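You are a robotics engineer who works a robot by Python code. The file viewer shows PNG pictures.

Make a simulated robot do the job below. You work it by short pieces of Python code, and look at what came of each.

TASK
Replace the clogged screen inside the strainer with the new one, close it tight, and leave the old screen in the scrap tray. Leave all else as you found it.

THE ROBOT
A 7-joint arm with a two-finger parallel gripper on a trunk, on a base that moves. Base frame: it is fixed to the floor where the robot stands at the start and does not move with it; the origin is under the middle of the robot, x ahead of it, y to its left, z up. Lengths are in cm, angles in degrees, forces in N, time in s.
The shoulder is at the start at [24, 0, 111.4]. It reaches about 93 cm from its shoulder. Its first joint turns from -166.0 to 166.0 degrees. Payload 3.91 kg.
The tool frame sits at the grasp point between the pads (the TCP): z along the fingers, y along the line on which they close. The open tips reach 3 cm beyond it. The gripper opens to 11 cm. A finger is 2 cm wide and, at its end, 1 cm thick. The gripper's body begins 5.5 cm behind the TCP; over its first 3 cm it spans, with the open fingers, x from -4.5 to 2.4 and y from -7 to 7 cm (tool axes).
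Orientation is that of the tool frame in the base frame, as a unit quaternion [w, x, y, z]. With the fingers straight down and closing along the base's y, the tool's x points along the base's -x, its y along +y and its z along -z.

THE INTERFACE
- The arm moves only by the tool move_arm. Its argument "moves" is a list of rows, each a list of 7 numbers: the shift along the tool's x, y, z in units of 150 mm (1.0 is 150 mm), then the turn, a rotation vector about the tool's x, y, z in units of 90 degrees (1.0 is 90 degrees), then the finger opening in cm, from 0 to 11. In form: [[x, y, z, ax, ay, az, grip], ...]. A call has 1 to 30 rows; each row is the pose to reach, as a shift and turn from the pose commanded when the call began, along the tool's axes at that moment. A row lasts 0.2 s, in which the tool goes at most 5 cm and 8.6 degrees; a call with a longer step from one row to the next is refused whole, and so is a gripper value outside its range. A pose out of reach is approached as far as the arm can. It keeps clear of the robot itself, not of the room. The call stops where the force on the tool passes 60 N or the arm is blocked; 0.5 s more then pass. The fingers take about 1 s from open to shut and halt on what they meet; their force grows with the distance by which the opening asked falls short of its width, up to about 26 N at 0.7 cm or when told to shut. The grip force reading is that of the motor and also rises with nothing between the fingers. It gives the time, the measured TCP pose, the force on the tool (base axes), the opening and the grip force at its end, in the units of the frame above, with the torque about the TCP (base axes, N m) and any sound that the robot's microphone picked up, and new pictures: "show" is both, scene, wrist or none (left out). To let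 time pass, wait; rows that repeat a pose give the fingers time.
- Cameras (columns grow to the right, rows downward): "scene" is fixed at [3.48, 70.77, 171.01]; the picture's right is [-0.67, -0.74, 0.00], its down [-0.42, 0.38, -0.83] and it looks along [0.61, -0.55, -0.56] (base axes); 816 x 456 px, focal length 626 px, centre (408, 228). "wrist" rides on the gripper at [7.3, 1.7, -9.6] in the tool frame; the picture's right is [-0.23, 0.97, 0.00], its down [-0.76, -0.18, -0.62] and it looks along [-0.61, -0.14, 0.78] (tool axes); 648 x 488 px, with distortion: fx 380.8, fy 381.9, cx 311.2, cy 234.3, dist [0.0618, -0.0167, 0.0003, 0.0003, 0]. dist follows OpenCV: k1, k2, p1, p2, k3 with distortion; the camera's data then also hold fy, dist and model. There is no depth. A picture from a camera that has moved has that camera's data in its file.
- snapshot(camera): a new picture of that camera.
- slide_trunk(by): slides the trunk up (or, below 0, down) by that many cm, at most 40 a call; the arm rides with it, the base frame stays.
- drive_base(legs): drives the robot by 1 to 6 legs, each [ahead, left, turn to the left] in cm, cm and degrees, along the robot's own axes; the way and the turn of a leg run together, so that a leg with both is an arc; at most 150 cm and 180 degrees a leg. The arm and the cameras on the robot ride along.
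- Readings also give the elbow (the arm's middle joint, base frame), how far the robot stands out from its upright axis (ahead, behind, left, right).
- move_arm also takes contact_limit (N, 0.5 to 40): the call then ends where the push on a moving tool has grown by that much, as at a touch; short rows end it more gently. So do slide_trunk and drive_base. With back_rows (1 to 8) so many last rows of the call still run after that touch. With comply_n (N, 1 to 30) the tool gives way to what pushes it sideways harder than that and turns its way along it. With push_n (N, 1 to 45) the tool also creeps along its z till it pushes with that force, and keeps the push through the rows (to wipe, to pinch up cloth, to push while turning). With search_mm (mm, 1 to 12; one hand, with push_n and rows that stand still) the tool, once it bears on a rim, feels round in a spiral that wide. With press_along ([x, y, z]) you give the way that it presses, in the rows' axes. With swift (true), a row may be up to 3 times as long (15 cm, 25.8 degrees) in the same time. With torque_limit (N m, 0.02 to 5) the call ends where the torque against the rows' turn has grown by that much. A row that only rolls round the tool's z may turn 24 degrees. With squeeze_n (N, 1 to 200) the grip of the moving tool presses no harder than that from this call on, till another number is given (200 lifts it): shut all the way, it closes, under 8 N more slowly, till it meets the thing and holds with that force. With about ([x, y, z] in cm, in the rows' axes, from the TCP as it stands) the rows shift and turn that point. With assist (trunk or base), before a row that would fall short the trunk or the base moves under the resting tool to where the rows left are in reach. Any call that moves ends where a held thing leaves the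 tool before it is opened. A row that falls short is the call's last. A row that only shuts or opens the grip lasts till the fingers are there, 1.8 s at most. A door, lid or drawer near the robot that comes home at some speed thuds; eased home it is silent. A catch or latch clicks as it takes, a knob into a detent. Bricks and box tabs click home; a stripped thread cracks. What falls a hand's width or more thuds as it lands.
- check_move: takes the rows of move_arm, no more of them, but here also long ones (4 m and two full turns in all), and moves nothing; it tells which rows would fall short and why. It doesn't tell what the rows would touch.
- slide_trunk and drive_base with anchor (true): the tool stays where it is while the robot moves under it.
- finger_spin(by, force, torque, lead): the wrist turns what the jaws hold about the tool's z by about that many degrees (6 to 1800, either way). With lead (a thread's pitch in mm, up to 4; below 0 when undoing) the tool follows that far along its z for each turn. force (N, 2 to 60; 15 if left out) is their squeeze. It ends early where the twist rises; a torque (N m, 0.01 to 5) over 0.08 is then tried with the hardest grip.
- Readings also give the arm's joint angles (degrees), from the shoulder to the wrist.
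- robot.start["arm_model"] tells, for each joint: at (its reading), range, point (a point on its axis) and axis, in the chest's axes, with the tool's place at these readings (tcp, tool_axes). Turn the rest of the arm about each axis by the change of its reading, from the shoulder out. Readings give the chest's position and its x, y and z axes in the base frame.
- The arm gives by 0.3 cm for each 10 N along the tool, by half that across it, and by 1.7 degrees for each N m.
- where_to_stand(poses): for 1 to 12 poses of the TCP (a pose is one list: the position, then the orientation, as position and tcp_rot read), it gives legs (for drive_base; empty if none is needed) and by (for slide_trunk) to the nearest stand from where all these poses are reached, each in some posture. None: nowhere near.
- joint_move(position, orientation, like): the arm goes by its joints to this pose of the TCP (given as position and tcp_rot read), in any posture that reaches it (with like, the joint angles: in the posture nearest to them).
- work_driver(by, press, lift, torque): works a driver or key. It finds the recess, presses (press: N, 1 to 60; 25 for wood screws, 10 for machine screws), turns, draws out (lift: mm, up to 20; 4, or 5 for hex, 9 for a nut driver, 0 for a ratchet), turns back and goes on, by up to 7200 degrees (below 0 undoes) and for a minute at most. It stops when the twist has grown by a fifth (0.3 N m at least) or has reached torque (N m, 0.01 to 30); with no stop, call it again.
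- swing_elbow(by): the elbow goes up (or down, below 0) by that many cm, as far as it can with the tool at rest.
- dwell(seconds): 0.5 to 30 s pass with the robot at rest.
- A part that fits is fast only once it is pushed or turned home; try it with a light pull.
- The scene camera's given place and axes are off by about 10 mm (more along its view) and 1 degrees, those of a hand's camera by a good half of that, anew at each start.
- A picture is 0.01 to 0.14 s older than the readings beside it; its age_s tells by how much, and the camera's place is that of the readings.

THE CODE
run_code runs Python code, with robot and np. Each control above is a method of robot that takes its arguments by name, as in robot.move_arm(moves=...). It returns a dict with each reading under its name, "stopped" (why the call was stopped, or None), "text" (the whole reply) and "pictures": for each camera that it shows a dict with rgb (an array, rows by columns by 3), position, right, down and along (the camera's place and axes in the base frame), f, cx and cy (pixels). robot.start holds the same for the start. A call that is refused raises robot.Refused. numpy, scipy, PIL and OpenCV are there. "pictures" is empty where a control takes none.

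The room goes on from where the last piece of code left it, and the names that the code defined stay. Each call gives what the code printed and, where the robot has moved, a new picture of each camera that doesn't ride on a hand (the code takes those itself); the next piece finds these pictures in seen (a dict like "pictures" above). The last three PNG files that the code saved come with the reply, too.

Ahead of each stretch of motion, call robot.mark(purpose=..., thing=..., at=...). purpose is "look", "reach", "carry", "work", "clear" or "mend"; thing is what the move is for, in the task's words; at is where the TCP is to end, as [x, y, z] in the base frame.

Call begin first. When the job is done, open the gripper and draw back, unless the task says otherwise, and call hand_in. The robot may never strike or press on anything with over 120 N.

Request:
begin()

```text
The code runs in /workdir/runs/start0.
time: 0.0
position: [51.8, -5.05, 113.41]
tcp_rot: [0.001, 0.0, 1.0, 0.0]
force: [-1.2, 0.1, -0.1]
ft_torque: [0.03, -0.01, 0.0]
finger_gap: 11.0
gripper_force: 0.1
joint angles: [76.9, 100.0, -52.1, 131.2, -55.8, 109.9, -116.1]
elbow: [34.59, -33.6, 120.2]
trunk travel left (down, up): [-62.9, 5.4]
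robot x, y, heading: [-0.09, 0.05, 0.1]
stands out: [56.7, 34.0, 34.0, 40.1]
chest position: [14.14, -0.03, 111.4]
chest axes: [[1.0, 0.0, 0.0], [0.0, 1.0, 0.0], [0.0, 0.0, 1.0]]
at 0 s; pictures: scene
```

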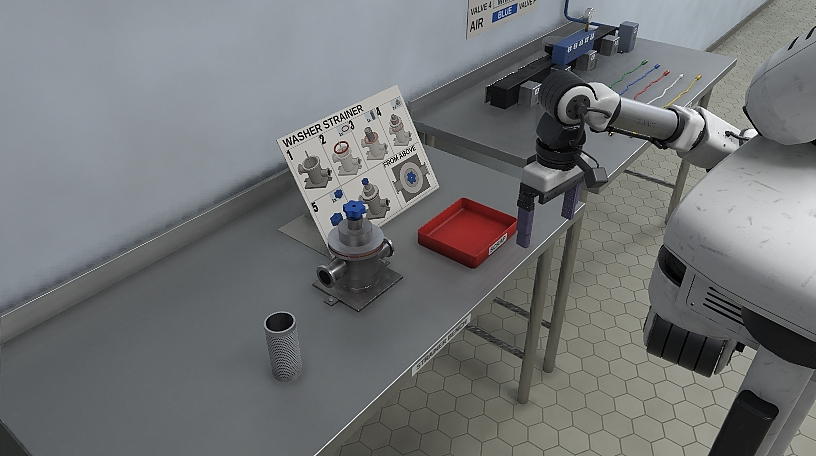

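```python
from PIL import Image
import cv2
print(robot.start.keys())
print(robot.start['arm_model'])
s=robot.snapshot(camera='scene'); w=robot.snapshot(camera='wrist')
print(s['text'], w['text'])
S=s['pictures']['scene']; W=w['pictures']['wrist']
print({k:v for k,v in S.items() if k!='rgb'});print({k:v for k,v in W.items() if k!='rgb'})
def crop(P,box,k,name):
    im=Image.fromarray(P['rgb']).crop(box); im=im.resize((int(im.width*k),int(im.height*k)),Image.LANCZOS); im.save(name)
crop(S,(265,75,455,265),5,'a.png')
crop(S,(250,180,530,400),4,'b.png')
crop(W,(0,0,648,488),1.5,'c.png')
```

```text
dict_keys(['stopped', 'text', 'time', 'position', 'tcp_rot', 'force', 'ft_torque', 'finger_gap', 'gripper_force', 'joint angles', 'elbow', 'trunk travel left (down, up)', 'robot x, y, heading', 'stands out', 'chest position', 'chest axes', 'pictures', 'arm_model'])
{'at': [76.93, 100.02, -52.1, 131.18, -55.82, 109.92, -116.14], 'range': [[-164.0, 164.0], [-66.0, 124.0], [-147.0, 147.0], [2.0, 147.0], [-164.0, 164.0], [-115.0, 115.0], [-172.0, 172.0]], 'point': [[10.0, 0.0, 10.0], [10.0, 0.0, 0.0], [12.4, -10.36, 1.88], [20.64, -33.54, 8.39], [27.73, -25.7, 14.19], [37.86, -5.04, 22.53], [37.87, -5.04, 15.53]], 'axis': [[0.0, 0.0, -1.0], [-0.9741, -0.2261, 0.0], [0.2227, -0.9593, 0.1739], [-0.6294, -0.0052, 0.7771], [0.4138, 0.8442, 0.3408], [-0.8977, 0.4405, -0.0012], [0.0011, -0.0003, -1.0]], 'slides': [False, False, False, False, False, False, False], 'tcp': [37.88, -5.04, 2.03], 'tool_axes': [[-1.0, 0.0, -0.0011], [0.0, 1.0, -0.0003], [0.0011, -0.0003, -1.0]]}
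taken taken
{'position': array([  3.48,  70.77, 171.01]), 'right': array([-0.6698, -0.7426,  0.    ]), 'down': array([-0.4195,  0.3784, -0.8251]), 'along': array([ 0.6127, -0.5526, -0.565 ]), 'f': 626.4, 'cx': 408.0, 'cy': 228.0, 'age_s': 0.043}
{'position': array([ 44.49,  -3.39, 122.78]), 'right': array([2.265e-01, 9.740e-01, 1.000e-04]), 'down': array([ 0.7606, -0.177 ,  0.6247]), 'along': array([ 0.6085, -0.1414, -0.7808]), 'f': 380.8, 'cx': 311.2, 'cy': 234.3, 'fy': 381.9, 'dist': array([ 0.0618, -0.0167,  0.0003,  0.0003,  0.    ]), 'model': 'radial', 'age_s': 0.04}
at 0 s; pictures: a.png, b.png, c.png
```

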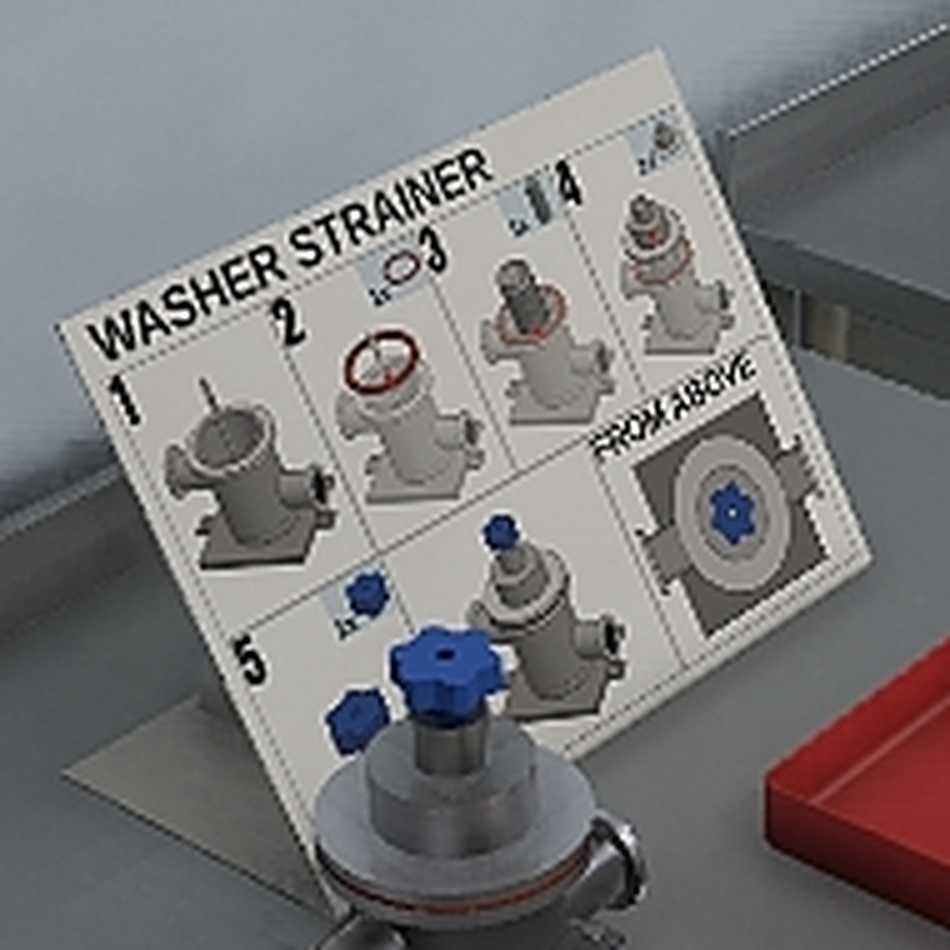

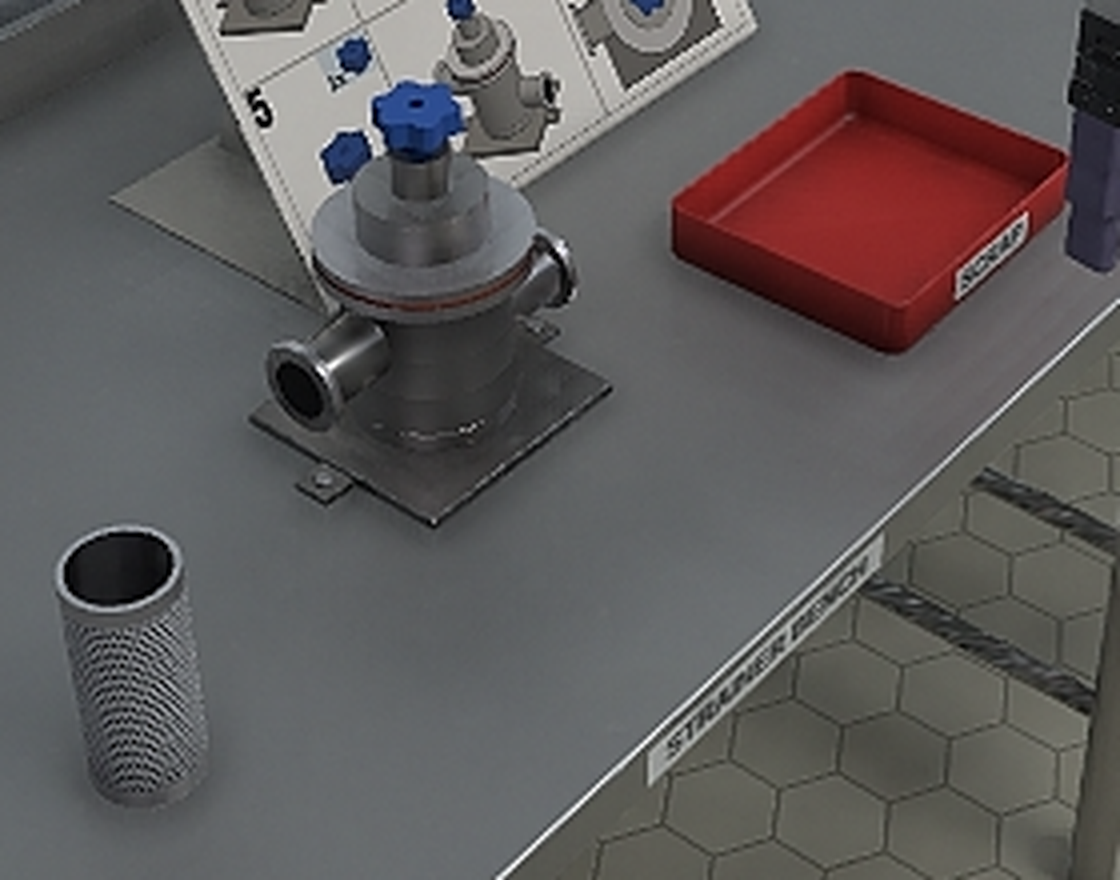

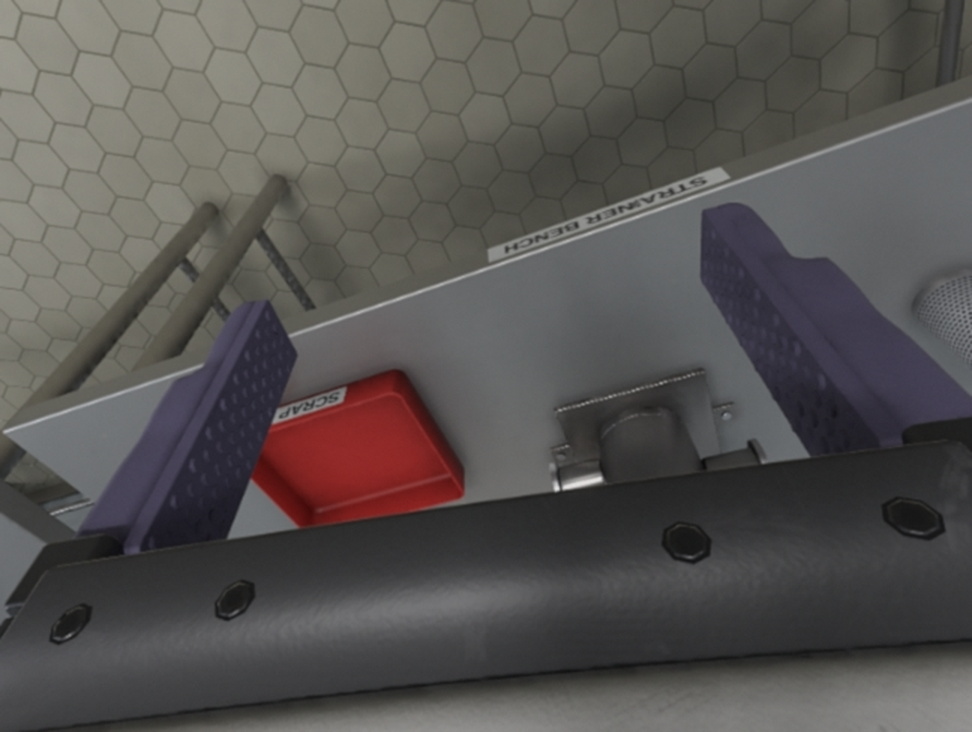

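```python
from scipy.spatial.transform import Rotation as R
def ray(P,u,v):
    if 'dist' in P:
        K=np.array([[P['f'],0,P['cx']],[0,P['fy'],P['cy']],[0,0,1]])
        x,y=cv2.undistortPoints(np.array([[[u,v]]],float),K,np.array(P['dist']))[0,0]
    else: x,y=(u-P['cx'])/P['f'],(v-P['cy'])/P['f']
    d=np.array(P['along'])+x*np.array(P['right'])+y*np.array(P['down'])
    return np.array(P['position'],float),d/np.linalg.norm(d)
def onz(P,u,v,z):
    o,d=ray(P,u,v); return o+d*(z-o[2])/d[2]
def tri(*obs):
    A=np.zeros((3,3));b=np.zeros(3);rs=[ray(*o) for o in obs]
    for o,d in rs:
        M=np.eye(3)-np.outer(d,d);A+=M;b+=M@o
    p=np.linalg.solve(A,b)
    return p.round(2),[round(float(np.linalg.norm(np.cross(p-o,d))),2) for o,d in rs]
def proj(P,pts):
    pts=np.atleast_2d(pts)-np.array(P['position'])
    c=np.stack([pts@P['right'],pts@P['down'],pts@P['along']],1)
    if 'dist' in P:
        K=np.array([[P['f'],0,P['cx']],[0,P['fy'],P['cy']],[0,0,1]])
        return cv2.projectPoints(c,np.zeros(3),np.zeros(3),K,np.array(P['dist']))[0][:,0]
    return c[:,:2]/c[:,2:]*P['f']+[P['cx'],P['cy']]
np.set_printoptions(precision=2,suppress=True)
S0,W0=S,W
print('plate FL',tri((S,358.75,310.5),(W,703/1.5,371/1.5)))
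print('plate FR',tri((S,403,277),(W,556/1.5,410/1.5)))
print('bolt L',tri((S,250+323/4,180+481/4),(W,727/1.5,412/1.5)))
print('label',tri((S,250+648/4,180+752/4),(W,730/1.5,178/1.5)))
print('label',tri((S,250+884/4,180+533/4),(W,489/1.5,262/1.5)))
print('tray corner top',tri((S,250+900/4,180+308/4),(W,398/1.5,392/1.5)))
for z in (84,86,88,90):
    print(z,'screen base',onz(S,287,369,z),'plate',onz(S,358.75,310.5,z),onz(S,403,277,z),onz(S,312.5,284.5,z))
```

```text
plate FL (array([85.69, 10.8 , 79.97]), [0.18, 0.18])
plate FR (array([87.83, -3.86, 79.98]), [0.2, 0.2])
bolt L (array([92.3 , 13.35, 79.9 ]), [0.33, 0.33])
label (array([66.62, 12.66, 78.87]), [0.11, 0.11])
label (array([69.36, -7.13, 79.33]), [0.17, 0.17])
tray corner top (array([ 78.41, -17.77,  83.9 ]), [0.3, 0.3])
84 screen base [78.54 33.22 84.  ] plate [82.28 13.38 84.  ] [84.37 -0.7  84.  ] [95.6  15.62 84.  ]
86 screen base [76.82 34.08 86.  ] plate [80.47 14.69 86.  ] [82.51  0.95 86.  ] [93.48 16.89 86.  ]
88 screen base [75.09 34.95 88.  ] plate [78.66 16.01 88.  ] [80.65  2.59 88.  ] [91.37 18.16 88.  ]
90 screen base [73.37 35.81 90.  ] plate [76.85 17.33 90.  ] [78.79  4.23 90.  ] [89.25 19.43 90.  ]
at 0 s; pictures: none, as the robot has not moved
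```

```python
C=(onz(S,403,277,80)+onz(S,312.5,284.5,80))/2; print(C)
def onaxis(P,u,v,c):
    o,d=ray(P,u,v); t=((np.array(c[:2])-o[:2])@d[:2])/(d[:2]@d[:2]); return o+t*d
for n,(u,v) in dict(knobtop=(265+445/5,75+655/5),knobL=(265+391/5,75+668/5),knobR=(265+503/5,75+655/5),neckL=(265+414/5,75+750/5),neckR=(265+487/5,75+750/5),domeL=(265+365/5,75+770/5),domeR=(265+536/5,75+755/5),covL=(265+315/5,75+820/5),covR=(265+598/5,75+805/5)).items():
    print(n,onaxis(S,u,v,C))
sb=onz(S,250+147/4,180+765/4,79.3);print('screen base',sb)
print(onaxis(S,250+120/4,180+568/4,sb),onaxis(S,250+57/4,180+575/4,sb),onaxis(S,250+184/4,180+560/4,sb))
for u,v in [(672,205),(853,68),(1072,152),(900,310)]: print('tray',onz(S,250+u/4,180+v/4,83.5))
for u,v in [(277.5,230),(333,259),(440,186)]: print('card',onz(S,u,v,79.3))
for u,v in [(316,455),(583,200),(0,345),(290,190)]: print('bench',onz(S,u,v,79.3))
q=[0,0,1,0]
print(robot.where_to_stand(poses=[[94,4.6,100]+q,[94,4.6,118]+q,[82,31,88]+q,[86,-26,88]+q])['text'])
```

```text
[93.96  4.55 80.  ]
knobtop [ 93.93   4.52 100.25]
knobL [95.25  6.4  99.78]
knobR [ 92.45   2.58 100.13]
neckL [94.84  5.79 95.53]
neckR [92.99  3.27 95.32]
domeL [96.02  7.58 94.71]
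domeR [91.67  1.64 94.98]
covL [97.23  9.56 92.38]
covR [89.94 -0.33 92.32]
screen base [82.14 31.55 79.3 ]
[82.06 31.39 92.18] [83.24 33.93 92.52] [80.67 28.86 92.05]
tray [ 95.69 -15.7   83.5 ]
tray [ 99.37 -35.55  83.5 ]
tray [ 83.05 -38.5   83.5 ]
tray [ 79.03 -18.24  83.5 ]
card [124.8    6.68  79.3 ]
card [105.23   3.41  79.3 ]
card [112.63 -40.05  79.3 ]
bench [62.82 38.25 79.3 ]
bench [ 80.64 -64.16  79.3 ]
bench [127.26  70.99  79.3 ]
bench [139.6   -6.82  79.3 ]
legs: [[22.5, 0.0, 0.0]]
by: 0.0
at 0 s; pictures: scene
```

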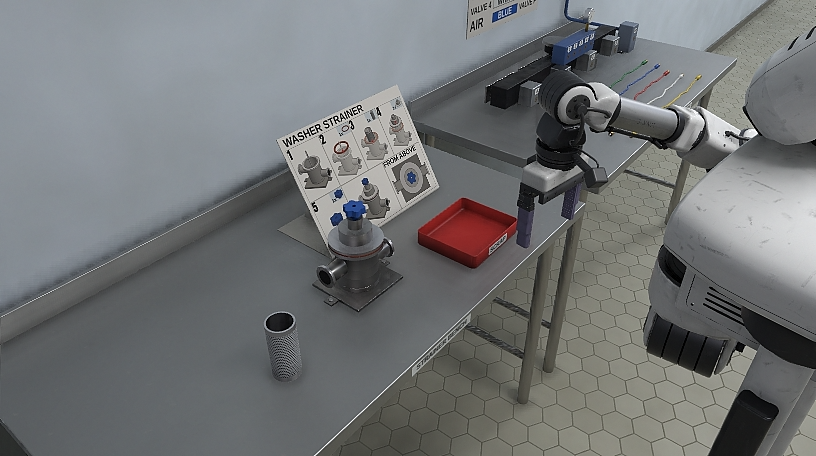

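```python
LOG=[]
def rot(r):
    q=r['tcp_rot']; return R.from_quat([q[1],q[2],q[3],q[0]])
def snap(name=None,k=1.6):
    P=robot.snapshot(camera='wrist')['pictures']['wrist']
    P['tcp']=np.array(last['position'],float);P['R']=rot(last);P['gap']=last['finger_gap']
    LOG.append(P)
    if name: crop(P,(0,0,648,488),k,name)
    print('pic',len(LOG)-1)
    return P
last=robot.start
W0['tcp']=np.array(last['position'],float);W0['R']=rot(last);W0['gap']=11;LOG.append(W0)
robot.mark(purpose='reach',thing='star knob of the strainer',at=[77.8,-5,113.4])
last=robot.drive_base(legs=[[26,0,0]])
print(last['text'])
P=snap('a.png')
```

```text
time: 2.2
position: [77.54, -5.47, 113.36]
tcp_rot: [0.0, 0.003, 1.0, 0.001]
force: [-0.3, -0.2, -0.1]
ft_torque: [-0.02, 0.02, 0.03]
finger_gap: 11.0
gripper_force: 0.0
joint angles: [76.9, 100.0, -52.1, 131.2, -55.8, 109.9, -116.1]
elbow: [60.21, -33.88, 119.92]
trunk travel left (down, up): [-62.9, 5.4]
robot x, y, heading: [25.62, -0.11, -0.5]
stands out: [56.8, 34.0, 34.0, 40.1]
chest position: [39.76, -0.17, 111.3]
chest axes: [[1.0, -0.0066, -0.0006], [0.0066, 1.0, 0.0], [0.0006, 0.0, 1.0]]
pic 1
at 2 s; pictures: scene, a.png
```

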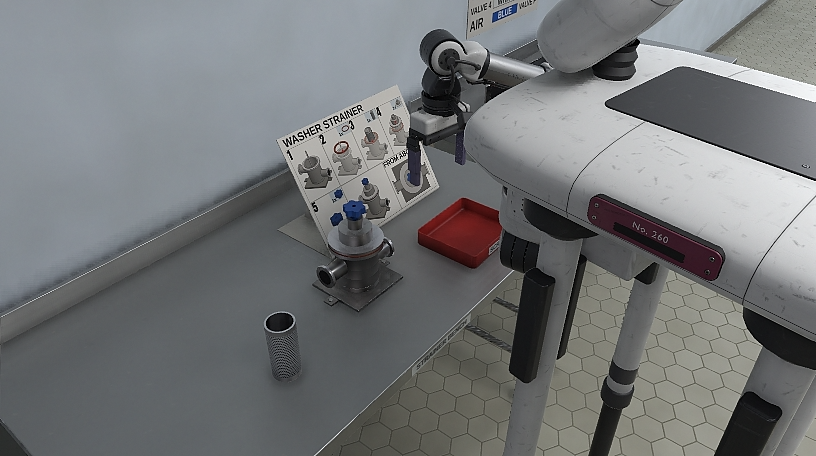

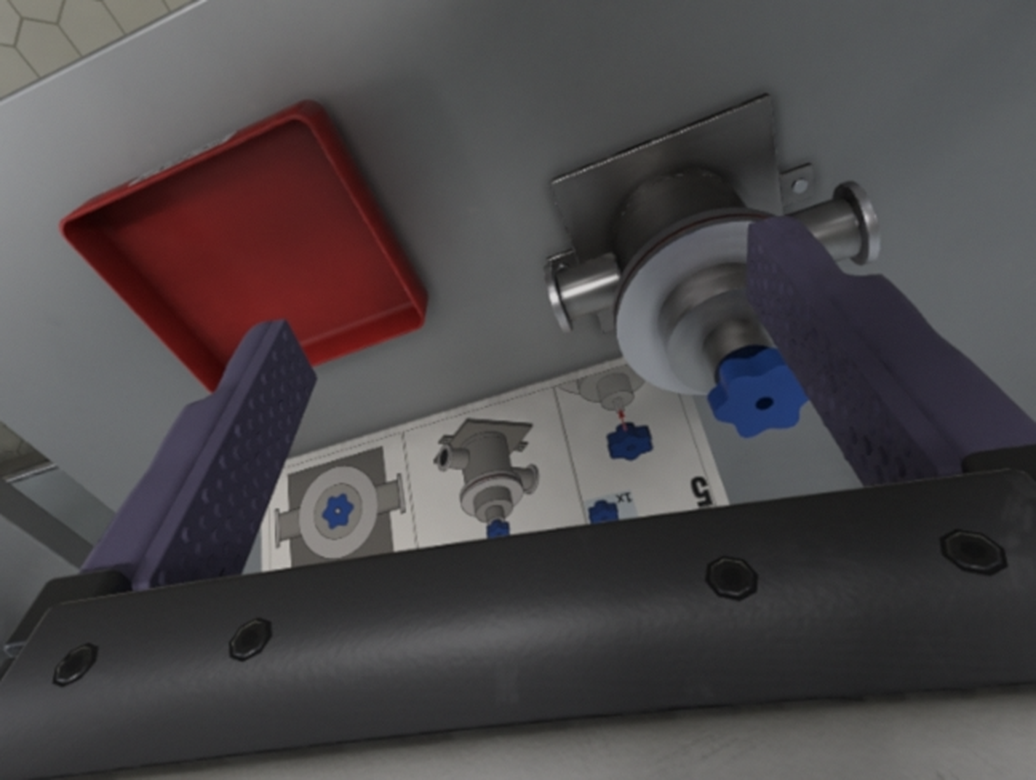

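```python
W1=LOG[1]
print(tri((S0,265+445/5,75+655/5),(W1,764/1.6,403/1.6)))
print('FL',tri((W0,703/1.5,371/1.5),(W1,770/1.6,97/1.6)),'FR',tri((W0,556/1.5,410/1.5),(W1,552/1.6,184/1.6)),'bolt',tri((W0,727/1.5,412/1.5),(W1,799/1.6,186/1.6)))
crop(W1,(330,40,570,290),4,'a.png')
DOWN=R.from_quat([0,1,0,0])
def ori(yaw): return R.from_euler('z',yaw,degrees=True)*DOWN
def yawof(r): 
    y=rot(r).apply([0,1,0]); return np.degrees(np.arctan2(-y[0],y[1]))
def plan(pts,Rg=None,grip=None,step=4.0,rstep=7.5,blend=3.0,g0=None,rspan=(0,1)):
    p0=np.array(last['position'],float);R0=rot(last)
    if Rg is None: Rg=R0
    P=[p0]+[np.array(p,float) for p in pts]
    path=[P[0]]
    for i in range(1,len(P)-1):
        a,b,c=P[i-1],P[i],P[i+1]
        la,lc=np.linalg.norm(b-a),np.linalg.norm(c-b)
        A=b+(a-b)/la*min(blend,la/2);Cc=b+(c-b)/lc*min(blend,lc/2)
        for t in np.linspace(0,1,12): path.append((1-t)**2*A+2*t*(1-t)*b+t*t*Cc)
    path.append(P[-1]);path=np.array(path)
    s=np.r_[0,np.cumsum(np.linalg.norm(np.diff(path,axis=0),axis=1))];L=max(s[-1],1e-6)
    rv=(R0.inv()*Rg).as_rotvec(degrees=True);ang=np.linalg.norm(rv)/(rspan[1]-rspan[0])
    n=max(1,int(np.ceil(max(L/step,ang/rstep))))
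    wts=np.ones(n) if n<2 else np.r_[0.5,np.ones(n-1),0.5]
    f=np.cumsum(wts)/wts.sum()
    rows=[]
    for t in f:
        p=np.array([np.interp(t*L,s,path[:,k]) for k in range(3)])
        tr=np.clip((t-rspan[0])/(rspan[1]-rspan[0]),0,1)
        rows.append([float(x) for x in [*R0.inv().apply(p-p0)/15,*(rv*tr/90),grip]])
    return rows
def brief(r):
    print('t',r['time'],'pos',r['position'],'yaw %.1f'%yawof(r),'z',rot(r).apply([0,0,1]).round(4).tolist(),'F',r['force'],'T',r['ft_torque'],'gap',r['finger_gap'],'gf',r['gripper_force'],'stop',r['stopped'],'J',r['joint angles'])
    for l in r['text'].split('\n'):
        if l.split(':')[0] not in ('time','position','tcp_rot','force','ft_torque','finger_gap','gripper_force','joint angles','elbow','trunk travel left (down, up)','robot x, y, heading','stands out','chest position','chest axes'): print('  >>',l)
def go(pts,Rg=None,grip=None,step=4.0,rstep=7.5,blend=3.0,rspan=(0,1),**kw):
    global last
    rows=plan(pts,Rg,grip,step,rstep,blend,rspan=rspan)
    assert len(rows)<=30,len(rows)
    last=robot.move_arm(moves=rows,**kw);brief(last);return last
# knob top outline on its plane
def topview(P,c,z,half=4,px=600):
    g=np.linspace(-half,half,px);X,Y=np.meshgrid(-g,-g,indexing='ij')
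    pts=np.stack([X.ravel()+c[0],Y.ravel()+c[1],np.full(X.size,z)],1)
    uv=proj(P,pts).reshape(px,px,2).astype(np.float32)
    return cv2.remap(P['rgb'],uv[...,0],uv[...,1],cv2.INTER_CUBIC)
k=onz(W1,764/1.6,403/1.6,100);print(k)
Image.fromarray(np.hstack([topview(W1,k,100),topview(S0,[93.93,4.52],100.25)])).save('b.png')
```

```text
(array([93.43,  4.53, 99.96]), [0.54, 0.54])
FL (array([85.03, 10.66, 80.42]), [0.04, 0.04]) FR (array([87.26, -3.86, 80.26]), [0.01, 0.01]) bolt (array([91.93, 13.25, 79.77]), [0.08, 0.08])
[ 92.64   4.3  100.  ]
at 2 s; pictures: a.png, b.png
```

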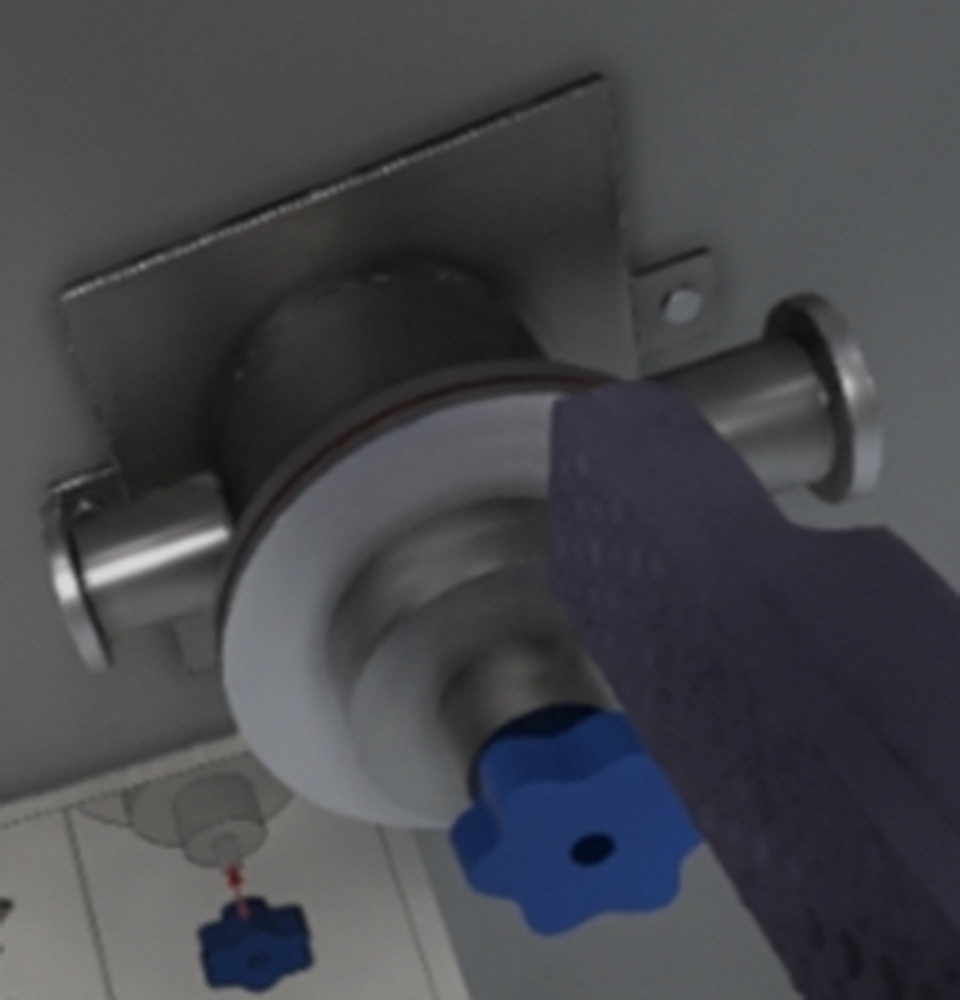

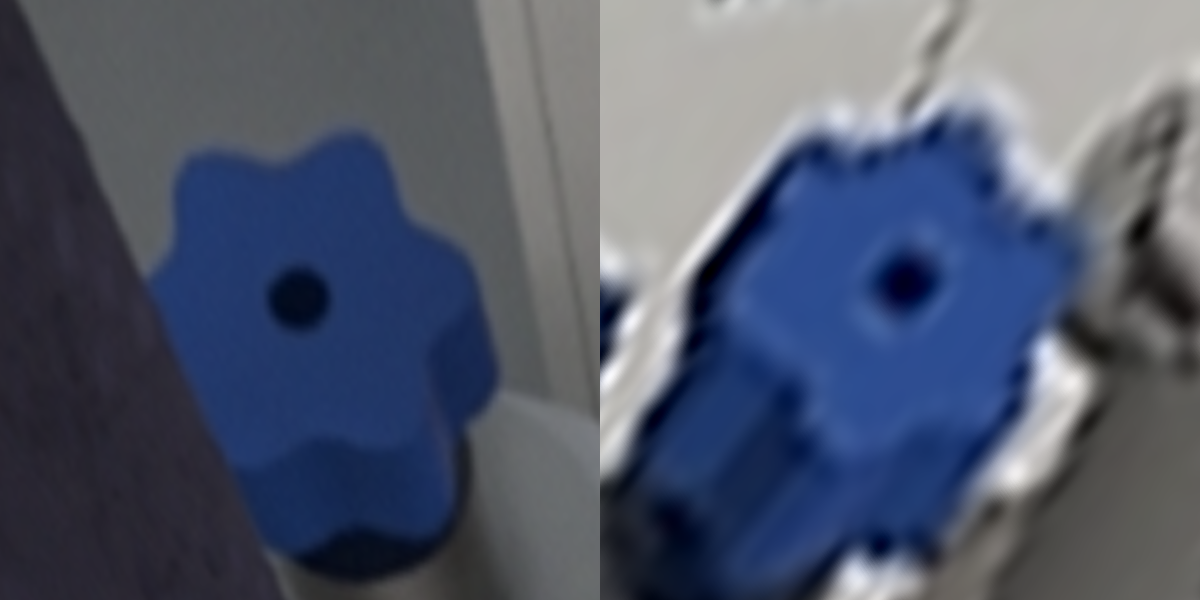

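```python
rows=plan([[92.9,4.4,105.5]],ori(-21),7.0)
print(robot.check_move(moves=rows)['text'])
robot.mark(purpose='reach',thing='star knob of the strainer',at=[92.9,4.4,101])
go([[90,2.7,110],[92.9,4.4,105.5]],ori(-21),7.0)
P=snap('a.png',2)
crop(robot.snapshot(camera='scene')['pictures']['scene'],(290,130,430,320),5,'b.png')
```

```text
every row is in reach
t 4.0 pos [93.04, 4.46, 105.41] yaw -21.0 z [-0.0004, -0.002, -1.0] F [0.3, 0.2, 0.9] T [0.01, 0.03, 0.03] gap 6.99 gf 0.1 stop None J [52.4, 105.9, -78.2, 112.5, -70.9, 94.4, -96.9]
  >> joints allow a turn about the tool's z of: [270.0, -80.0]
pic 2
at 4 s; pictures: scene, a.png, b.png
```

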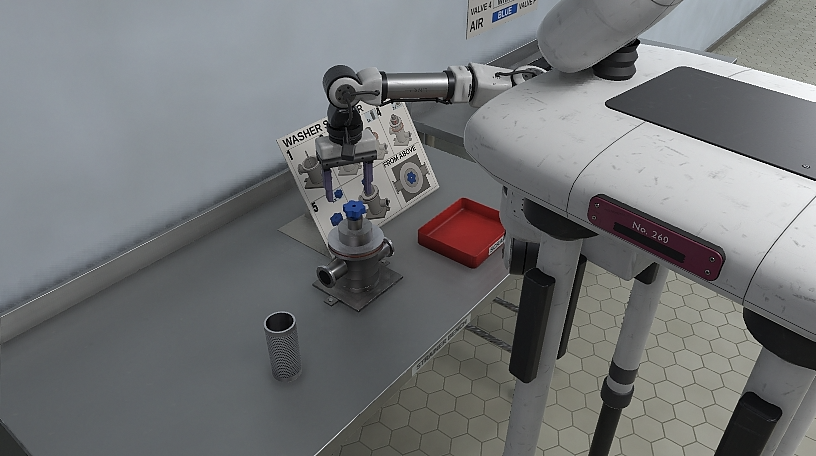

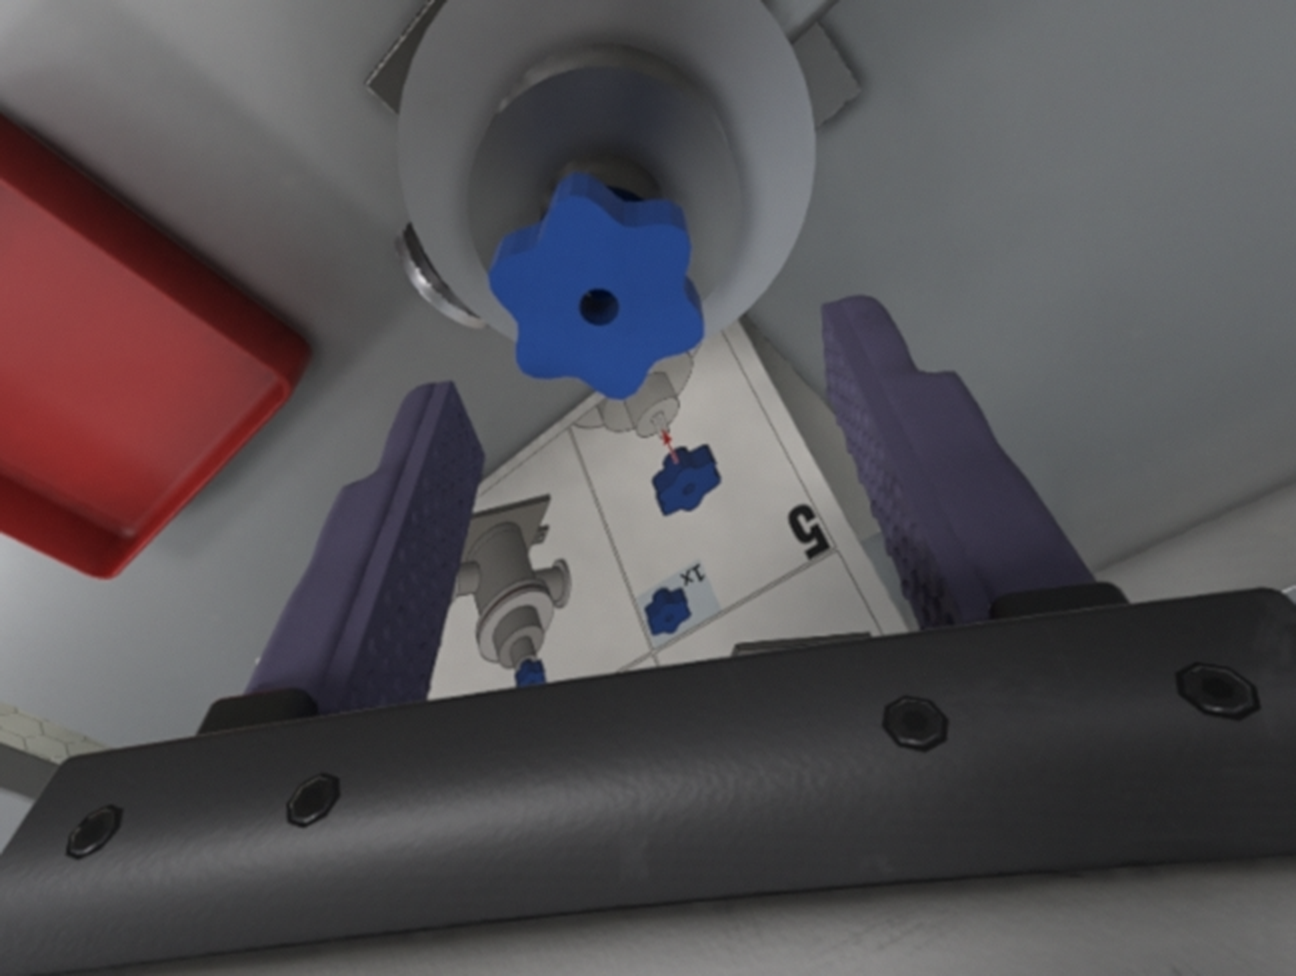

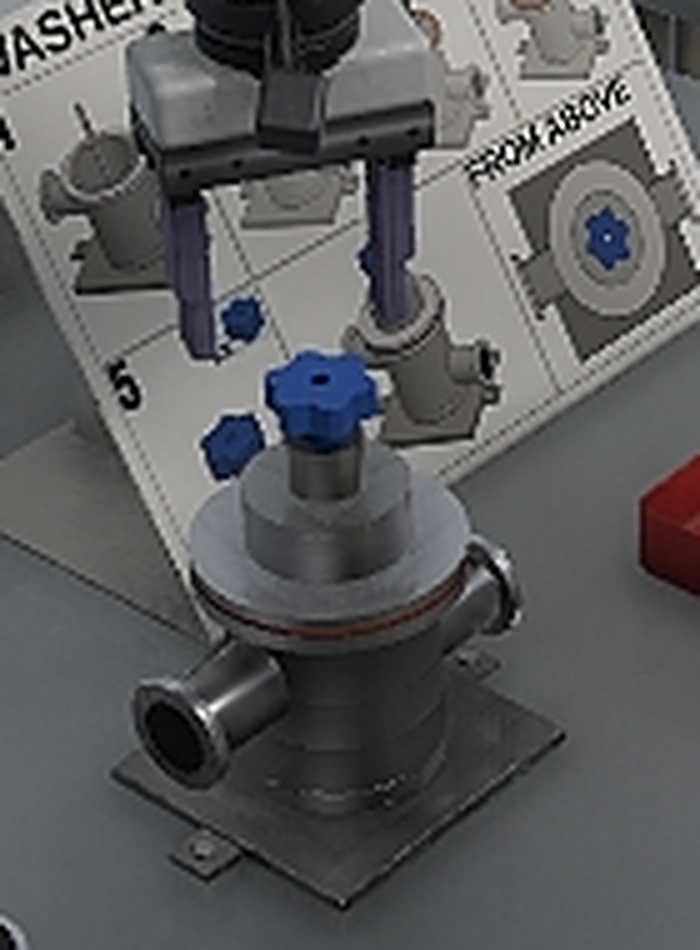

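```python
from PIL import ImageDraw
W2=LOG[2]
def tiles(items,name,h=14,k=10,cols=4):
    n=len(items);sz=2*h*k
    out=Image.new('RGB',(cols*(sz+4),((n+cols-1)//cols)*(sz+4)))
    for i,(P,u,v) in enumerate(items):
        M=np.array([[1/k,0,u-h],[0,1/k,v-h]],float)
        a=cv2.warpAffine(P['rgb'],M,(sz,sz),flags=cv2.INTER_CUBIC|cv2.WARP_INVERSE_MAP).astype(float)
        a=((a-a.min())/(a.max()-a.min()+1)*255).astype(np.uint8)
        im=Image.fromarray(a);d=ImageDraw.Draw(im);c=h*k
        d.line([c-6,c,c+6,c],fill=(0,255,0));d.line([c,c-6,c,c+6],fill=(0,255,0));d.text((3,3),'%d: %.1f %.1f'%(i,u,v),fill=(255,255,0))
        out.paste(im,((i%cols)*(sz+4),(i//cols)*(sz+4)))
    out.save(name)
items=[(W1,477.5,251.8),(W2,299.3,153.3),(W1,345,114.5),(W2,182.8,42),
(W1,179,200.5),(W2,226,190.5),(W1,197.5,235),(W2,242,229),
(W1,468,140),(W2,411,152.5),(W1,467,187),(W2,412,197),
(W1,394.5,279.5),(W2,344,244),(W1,386,251),(W2,328.5,209)]
tiles(items,'a.png')
print(tri(items[0],items[1]),tri(items[2],items[3]),tri(items[12],items[13]))
def intool(P,u,v):
    o,d=ray(P,u,v);return P['R'].inv().apply(o-P['tcp']),P['R'].inv().apply(d)
for it,sg in zip(items[4:12],[-1]*4+[1]*4):
    o,d=intool(*it);print(o,o+d*(3-o[2])/d[2])
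```

```text
(array([ 92.56,   4.25, 100.1 ]), [0.03, 0.03]) (array([87.07, -3.92, 80.76]), [0.09, 0.09]) (array([107.5 ,  -1.55,  87.49]), [0.03, 0.03])
[ 7.39  1.74 -9.39] [ 0.54 -5.14  3.  ]
[ 7.45  1.78 -9.39] [ 0.59 -3.12  3.  ]
[ 7.39  1.74 -9.39] [-1.21 -5.16  3.  ]
[ 7.45  1.78 -9.39] [-1.3  -3.16  3.  ]
[ 7.39  1.74 -9.39] [0.54 5.65 3.  ]
[ 7.45  1.78 -9.39] [0.59 3.82 3.  ]
[ 7.39  1.74 -9.39] [-1.39  5.66  3.  ]
[ 7.45  1.78 -9.39] [-1.3   3.74  3.  ]
at 4 s; pictures: a.png
```

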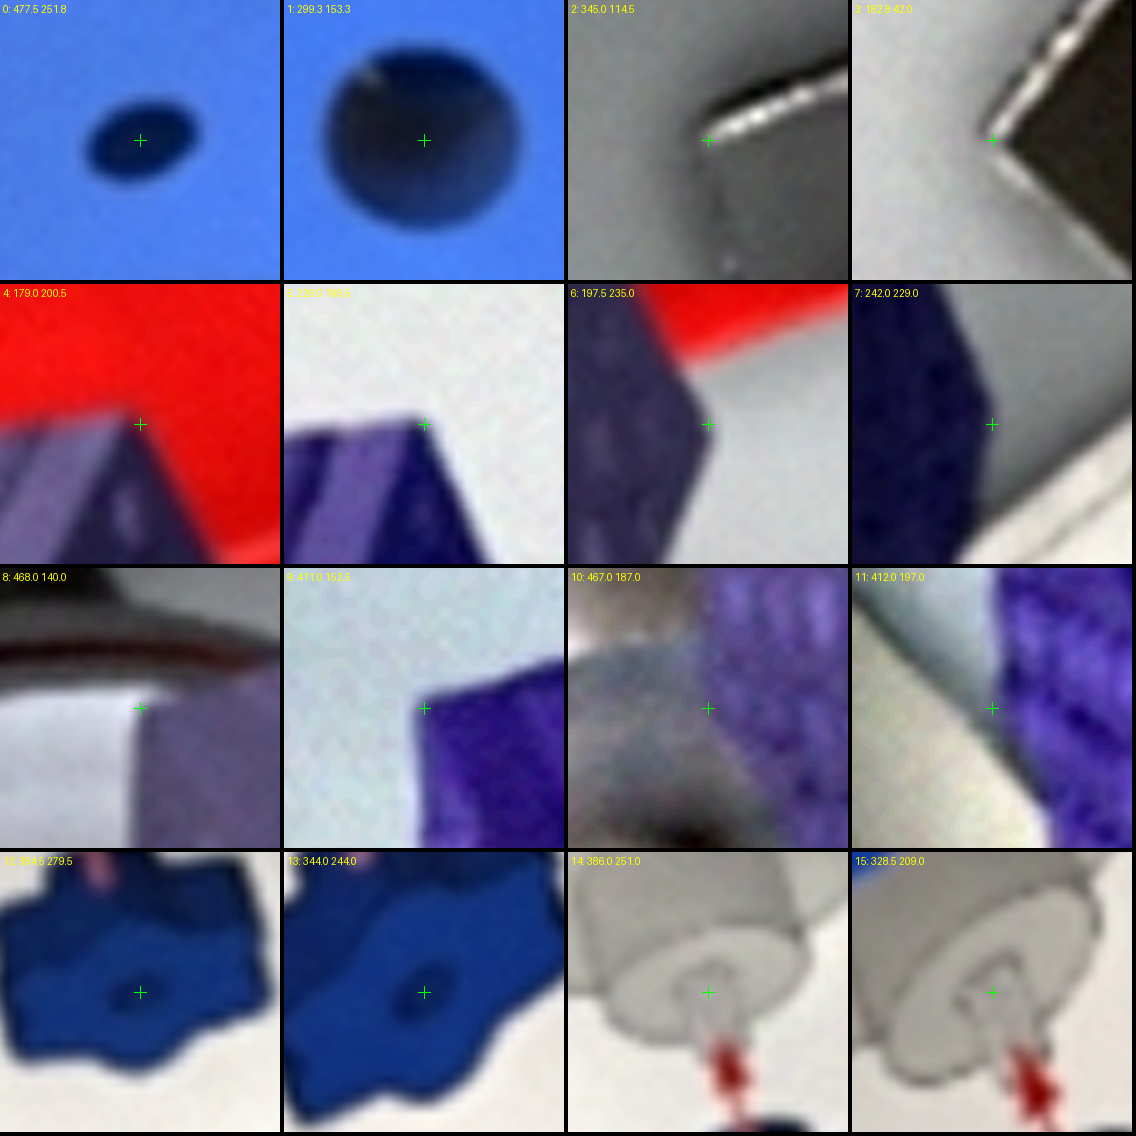

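```python
from scipy.optimize import least_squares
def camR(P): return R.from_matrix(np.stack([P['right'],P['down'],P['along']],1))
for P in LOG: print(P['R'].inv().apply(P['position']-P['tcp']),(P['R'].inv()*camR(P)).as_rotvec(degrees=True))
Rc0=R.concatenate([P['R'].inv()*camR(P) for P in LOG]).mean()
tc0=np.array([7.35,1.71,-9.4])
def cal(P,x=None,e=np.zeros(6)):
    if x is None: x=XC
    Rt=R.concatenate([P['R'],camR(P)*Rc0.inv()]).mean()
    pt=(P['tcp']+P['position']-Rt.apply(tc0))/2+e[:3]
    Rt=R.from_rotvec(e[3:],degrees=True)*Rt
    Q=dict(P);M=(Rt*R.from_rotvec(x[3:6],degrees=True)*Rc0).as_matrix()
    Q['position']=pt+Rt.apply(tc0+x[:3]);Q['right'],Q['down'],Q['along']=M.T
    Q['tcp']=pt;Q['R']=Rt
    return Q
OBS={'knob':[(1,477.7,251.9),(2,299.1,152.9)],
'FR':[(0,370.7,273.3),(1,344.8,114.0),(2,182.8,41.7)],
'FL':[(0,468.7,247.3),(1,481.2,60.6)],
'bolt':[(0,484.7,274.7),(1,499.4,116.2)],
'ck':[(1,394.2,279.5),(2,344.1,244.1)],
'cc':[(1,385.8,250.6),(2,328.2,208.3)]}
FOBS=[(1,1,-1,177.8,198.9),(2,1,-1,225.7,189.6),(1,-1,-1,198.2,235.7),(2,-1,-1,242.4,227.3),(1,1,1,467.8,140),(2,1,1,410.2,151.6),(1,-1,1,466.2,188),(2,-1,1,413,198)]
def BA(show=True):
    names=list(OBS);ims=sorted({o[0] for n in names for o in OBS[n]})
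    p0=np.concatenate([tri(*[(LOG[i],u,v) for i,u,v in OBS[n]])[0] for n in names])
    def res(z):
        x=z[:6];fw,fz,fg=z[6:9];E=z[9:9+6*len(ims)].reshape(-1,6);pts=z[9+6*len(ims):].reshape(-1,3)
        Q={i:cal(LOG[i],x,E[j]) for j,i in enumerate(ims)}
        r=[x[:3]/0.4,x[3:]/0.5,[(fw-0.95)/0.1,(fz-3)/0.2,fg/0.05],(E/[.05,.05,.05,.08,.08,.08]).ravel()]
        for n,p in zip(names,pts):
            for i,u,v in OBS[n]: r.append((proj(Q[i],p)[0]-[u,v])/0.5)
        for i,sx,sy,u,v in FOBS:
            q=Q[i];p=q['tcp']+q['R'].apply([sx*fw,sy*(q['gap']/2+fg),fz]);r.append((proj(q,p)[0]-[u,v])/0.8)
        return np.concatenate(r)
    s=least_squares(res,np.r_[np.zeros(6),.95,3,0,np.zeros(6*len(ims)),p0])
    sd=np.sqrt(np.diag(np.linalg.inv(s.jac.T@s.jac)))
    print('cost',s.cost,'x',s.x[:9],'sd',sd[:9])
    o=9+6*len(ims)
    for j,n in enumerate(names): print(n,s.x[o+3*j:o+3*j+3],sd[o+3*j:o+3*j+3])
    return s.x[:6],dict(zip(names,s.x[o:].reshape(-1,3)))
XC,PT=BA()
k=PT['knob']
Image.fromarray(np.hstack([topview(cal(W2),k,k[2]),topview(cal(W1),k,k[2])])).save('b.png')
def circ(P,circs,box,k,name=None):
    im=Image.fromarray(P['rgb']).crop(box);im=im.resize((int(im.width*k),int(im.height*k)),Image.BICUBIC);d=ImageDraw.Draw(im)
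    for j,(x,y,z,r) in enumerate(circs):
        t=np.linspace(0,2*np.pi,60);uv=(proj(P,np.c_[x+r*np.cos(t),y+r*np.sin(t),np.full(60,z)])+0.5-box[:2])*k
        for u,v in uv: d.ellipse([u-1,v-1,u+1,v+1],fill=['lime','yellow','red','cyan','magenta','orange','white'][j%7])
    if name: im.save(name)
    return im
circ(cal(W1),[(k[0],k[1],z,r) for z,r in [(k[2],2.4),(k[2]-1.4,2.4),(k[2]-2.4,1.5),(k[2]-5.3,1.55),(k[2]-5.3,3.7),(k[2]-7.9,3.7),(k[2]-7.9,6.15)]],(330,40,570,290),4,'a.png')
```

```text
[ 7.29  1.66 -9.38] [-27.4  -34.53  98.71]
[ 7.39  1.74 -9.39] [-27.39 -34.75  98.83]
[ 7.45  1.78 -9.39] [-27.54 -34.59  98.66]
cost 7.907646303399064 x [ 0.56 -0.07 -0.22  0.61  0.15 -0.09  0.98  3.05  0.03] sd [0.08 0.07 0.2  0.24 0.26 0.13 0.01 0.18 0.03]
knob [ 92.07   4.09 100.  ] [0.1  0.07 0.25]
FR [86.38 -4.34 80.67] [0.13 0.13 0.28]
FL [84.28 10.17 80.52] [0.16 0.17 0.36]
bolt [91.14 12.72 79.85] [0.2  0.19 0.42]
ck [107.2   -1.89  87.19] [0.22 0.16 0.4 ]
cc [105.02  -2.21  83.67] [0.19 0.16 0.42]
at 4 s; pictures: b.png, a.png
```

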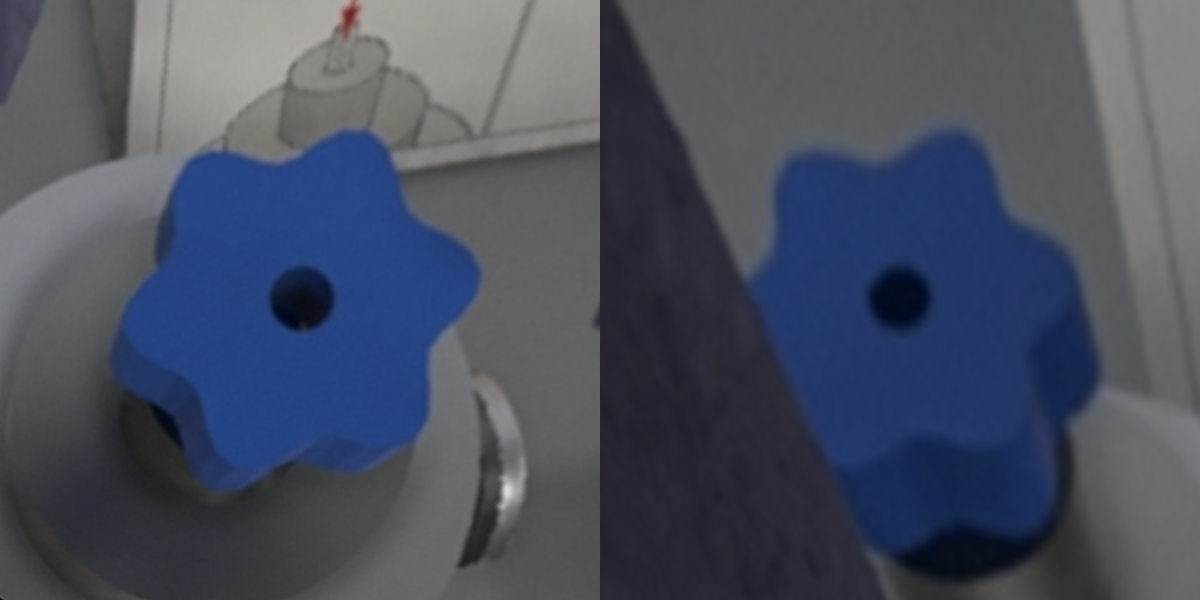

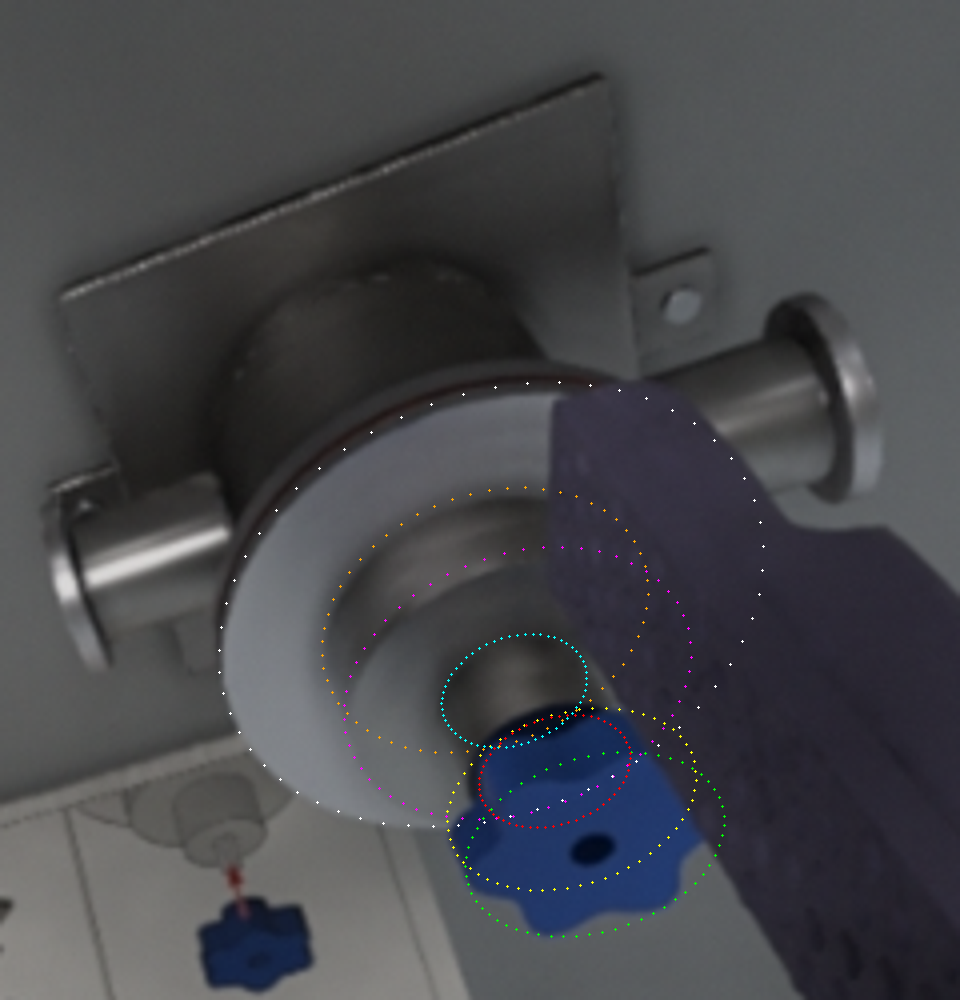

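```python
robot.mark(purpose='reach',thing='star knob of the strainer',at=[92.07,4.09,100.9])
go([[92.07,4.09,103.3],[92.07,4.09,100.9]],ori(-21),5.6,step=2,blend=1)
P=snap('a.png',2)
Q=cal(P);print(proj(Q,PT['knob']))
```

```text
t 5.3 pos [92.05, 4.08, 101.04] yaw -21.0 z [-0.0004, -0.002, -1.0] F [0.0, 0.7, 0.3] T [-0.02, 0.01, -0.01] gap 5.59 gf 0.2 stop None J [54.1, 102.9, -82.1, 117.0, -75.0, 91.1, -95.4]
  >> joints allow a turn about the tool's z of: [270.0, -80.0]
pic 3
[[322.2  226.01]]
at 5 s; pictures: scene, a.png
```

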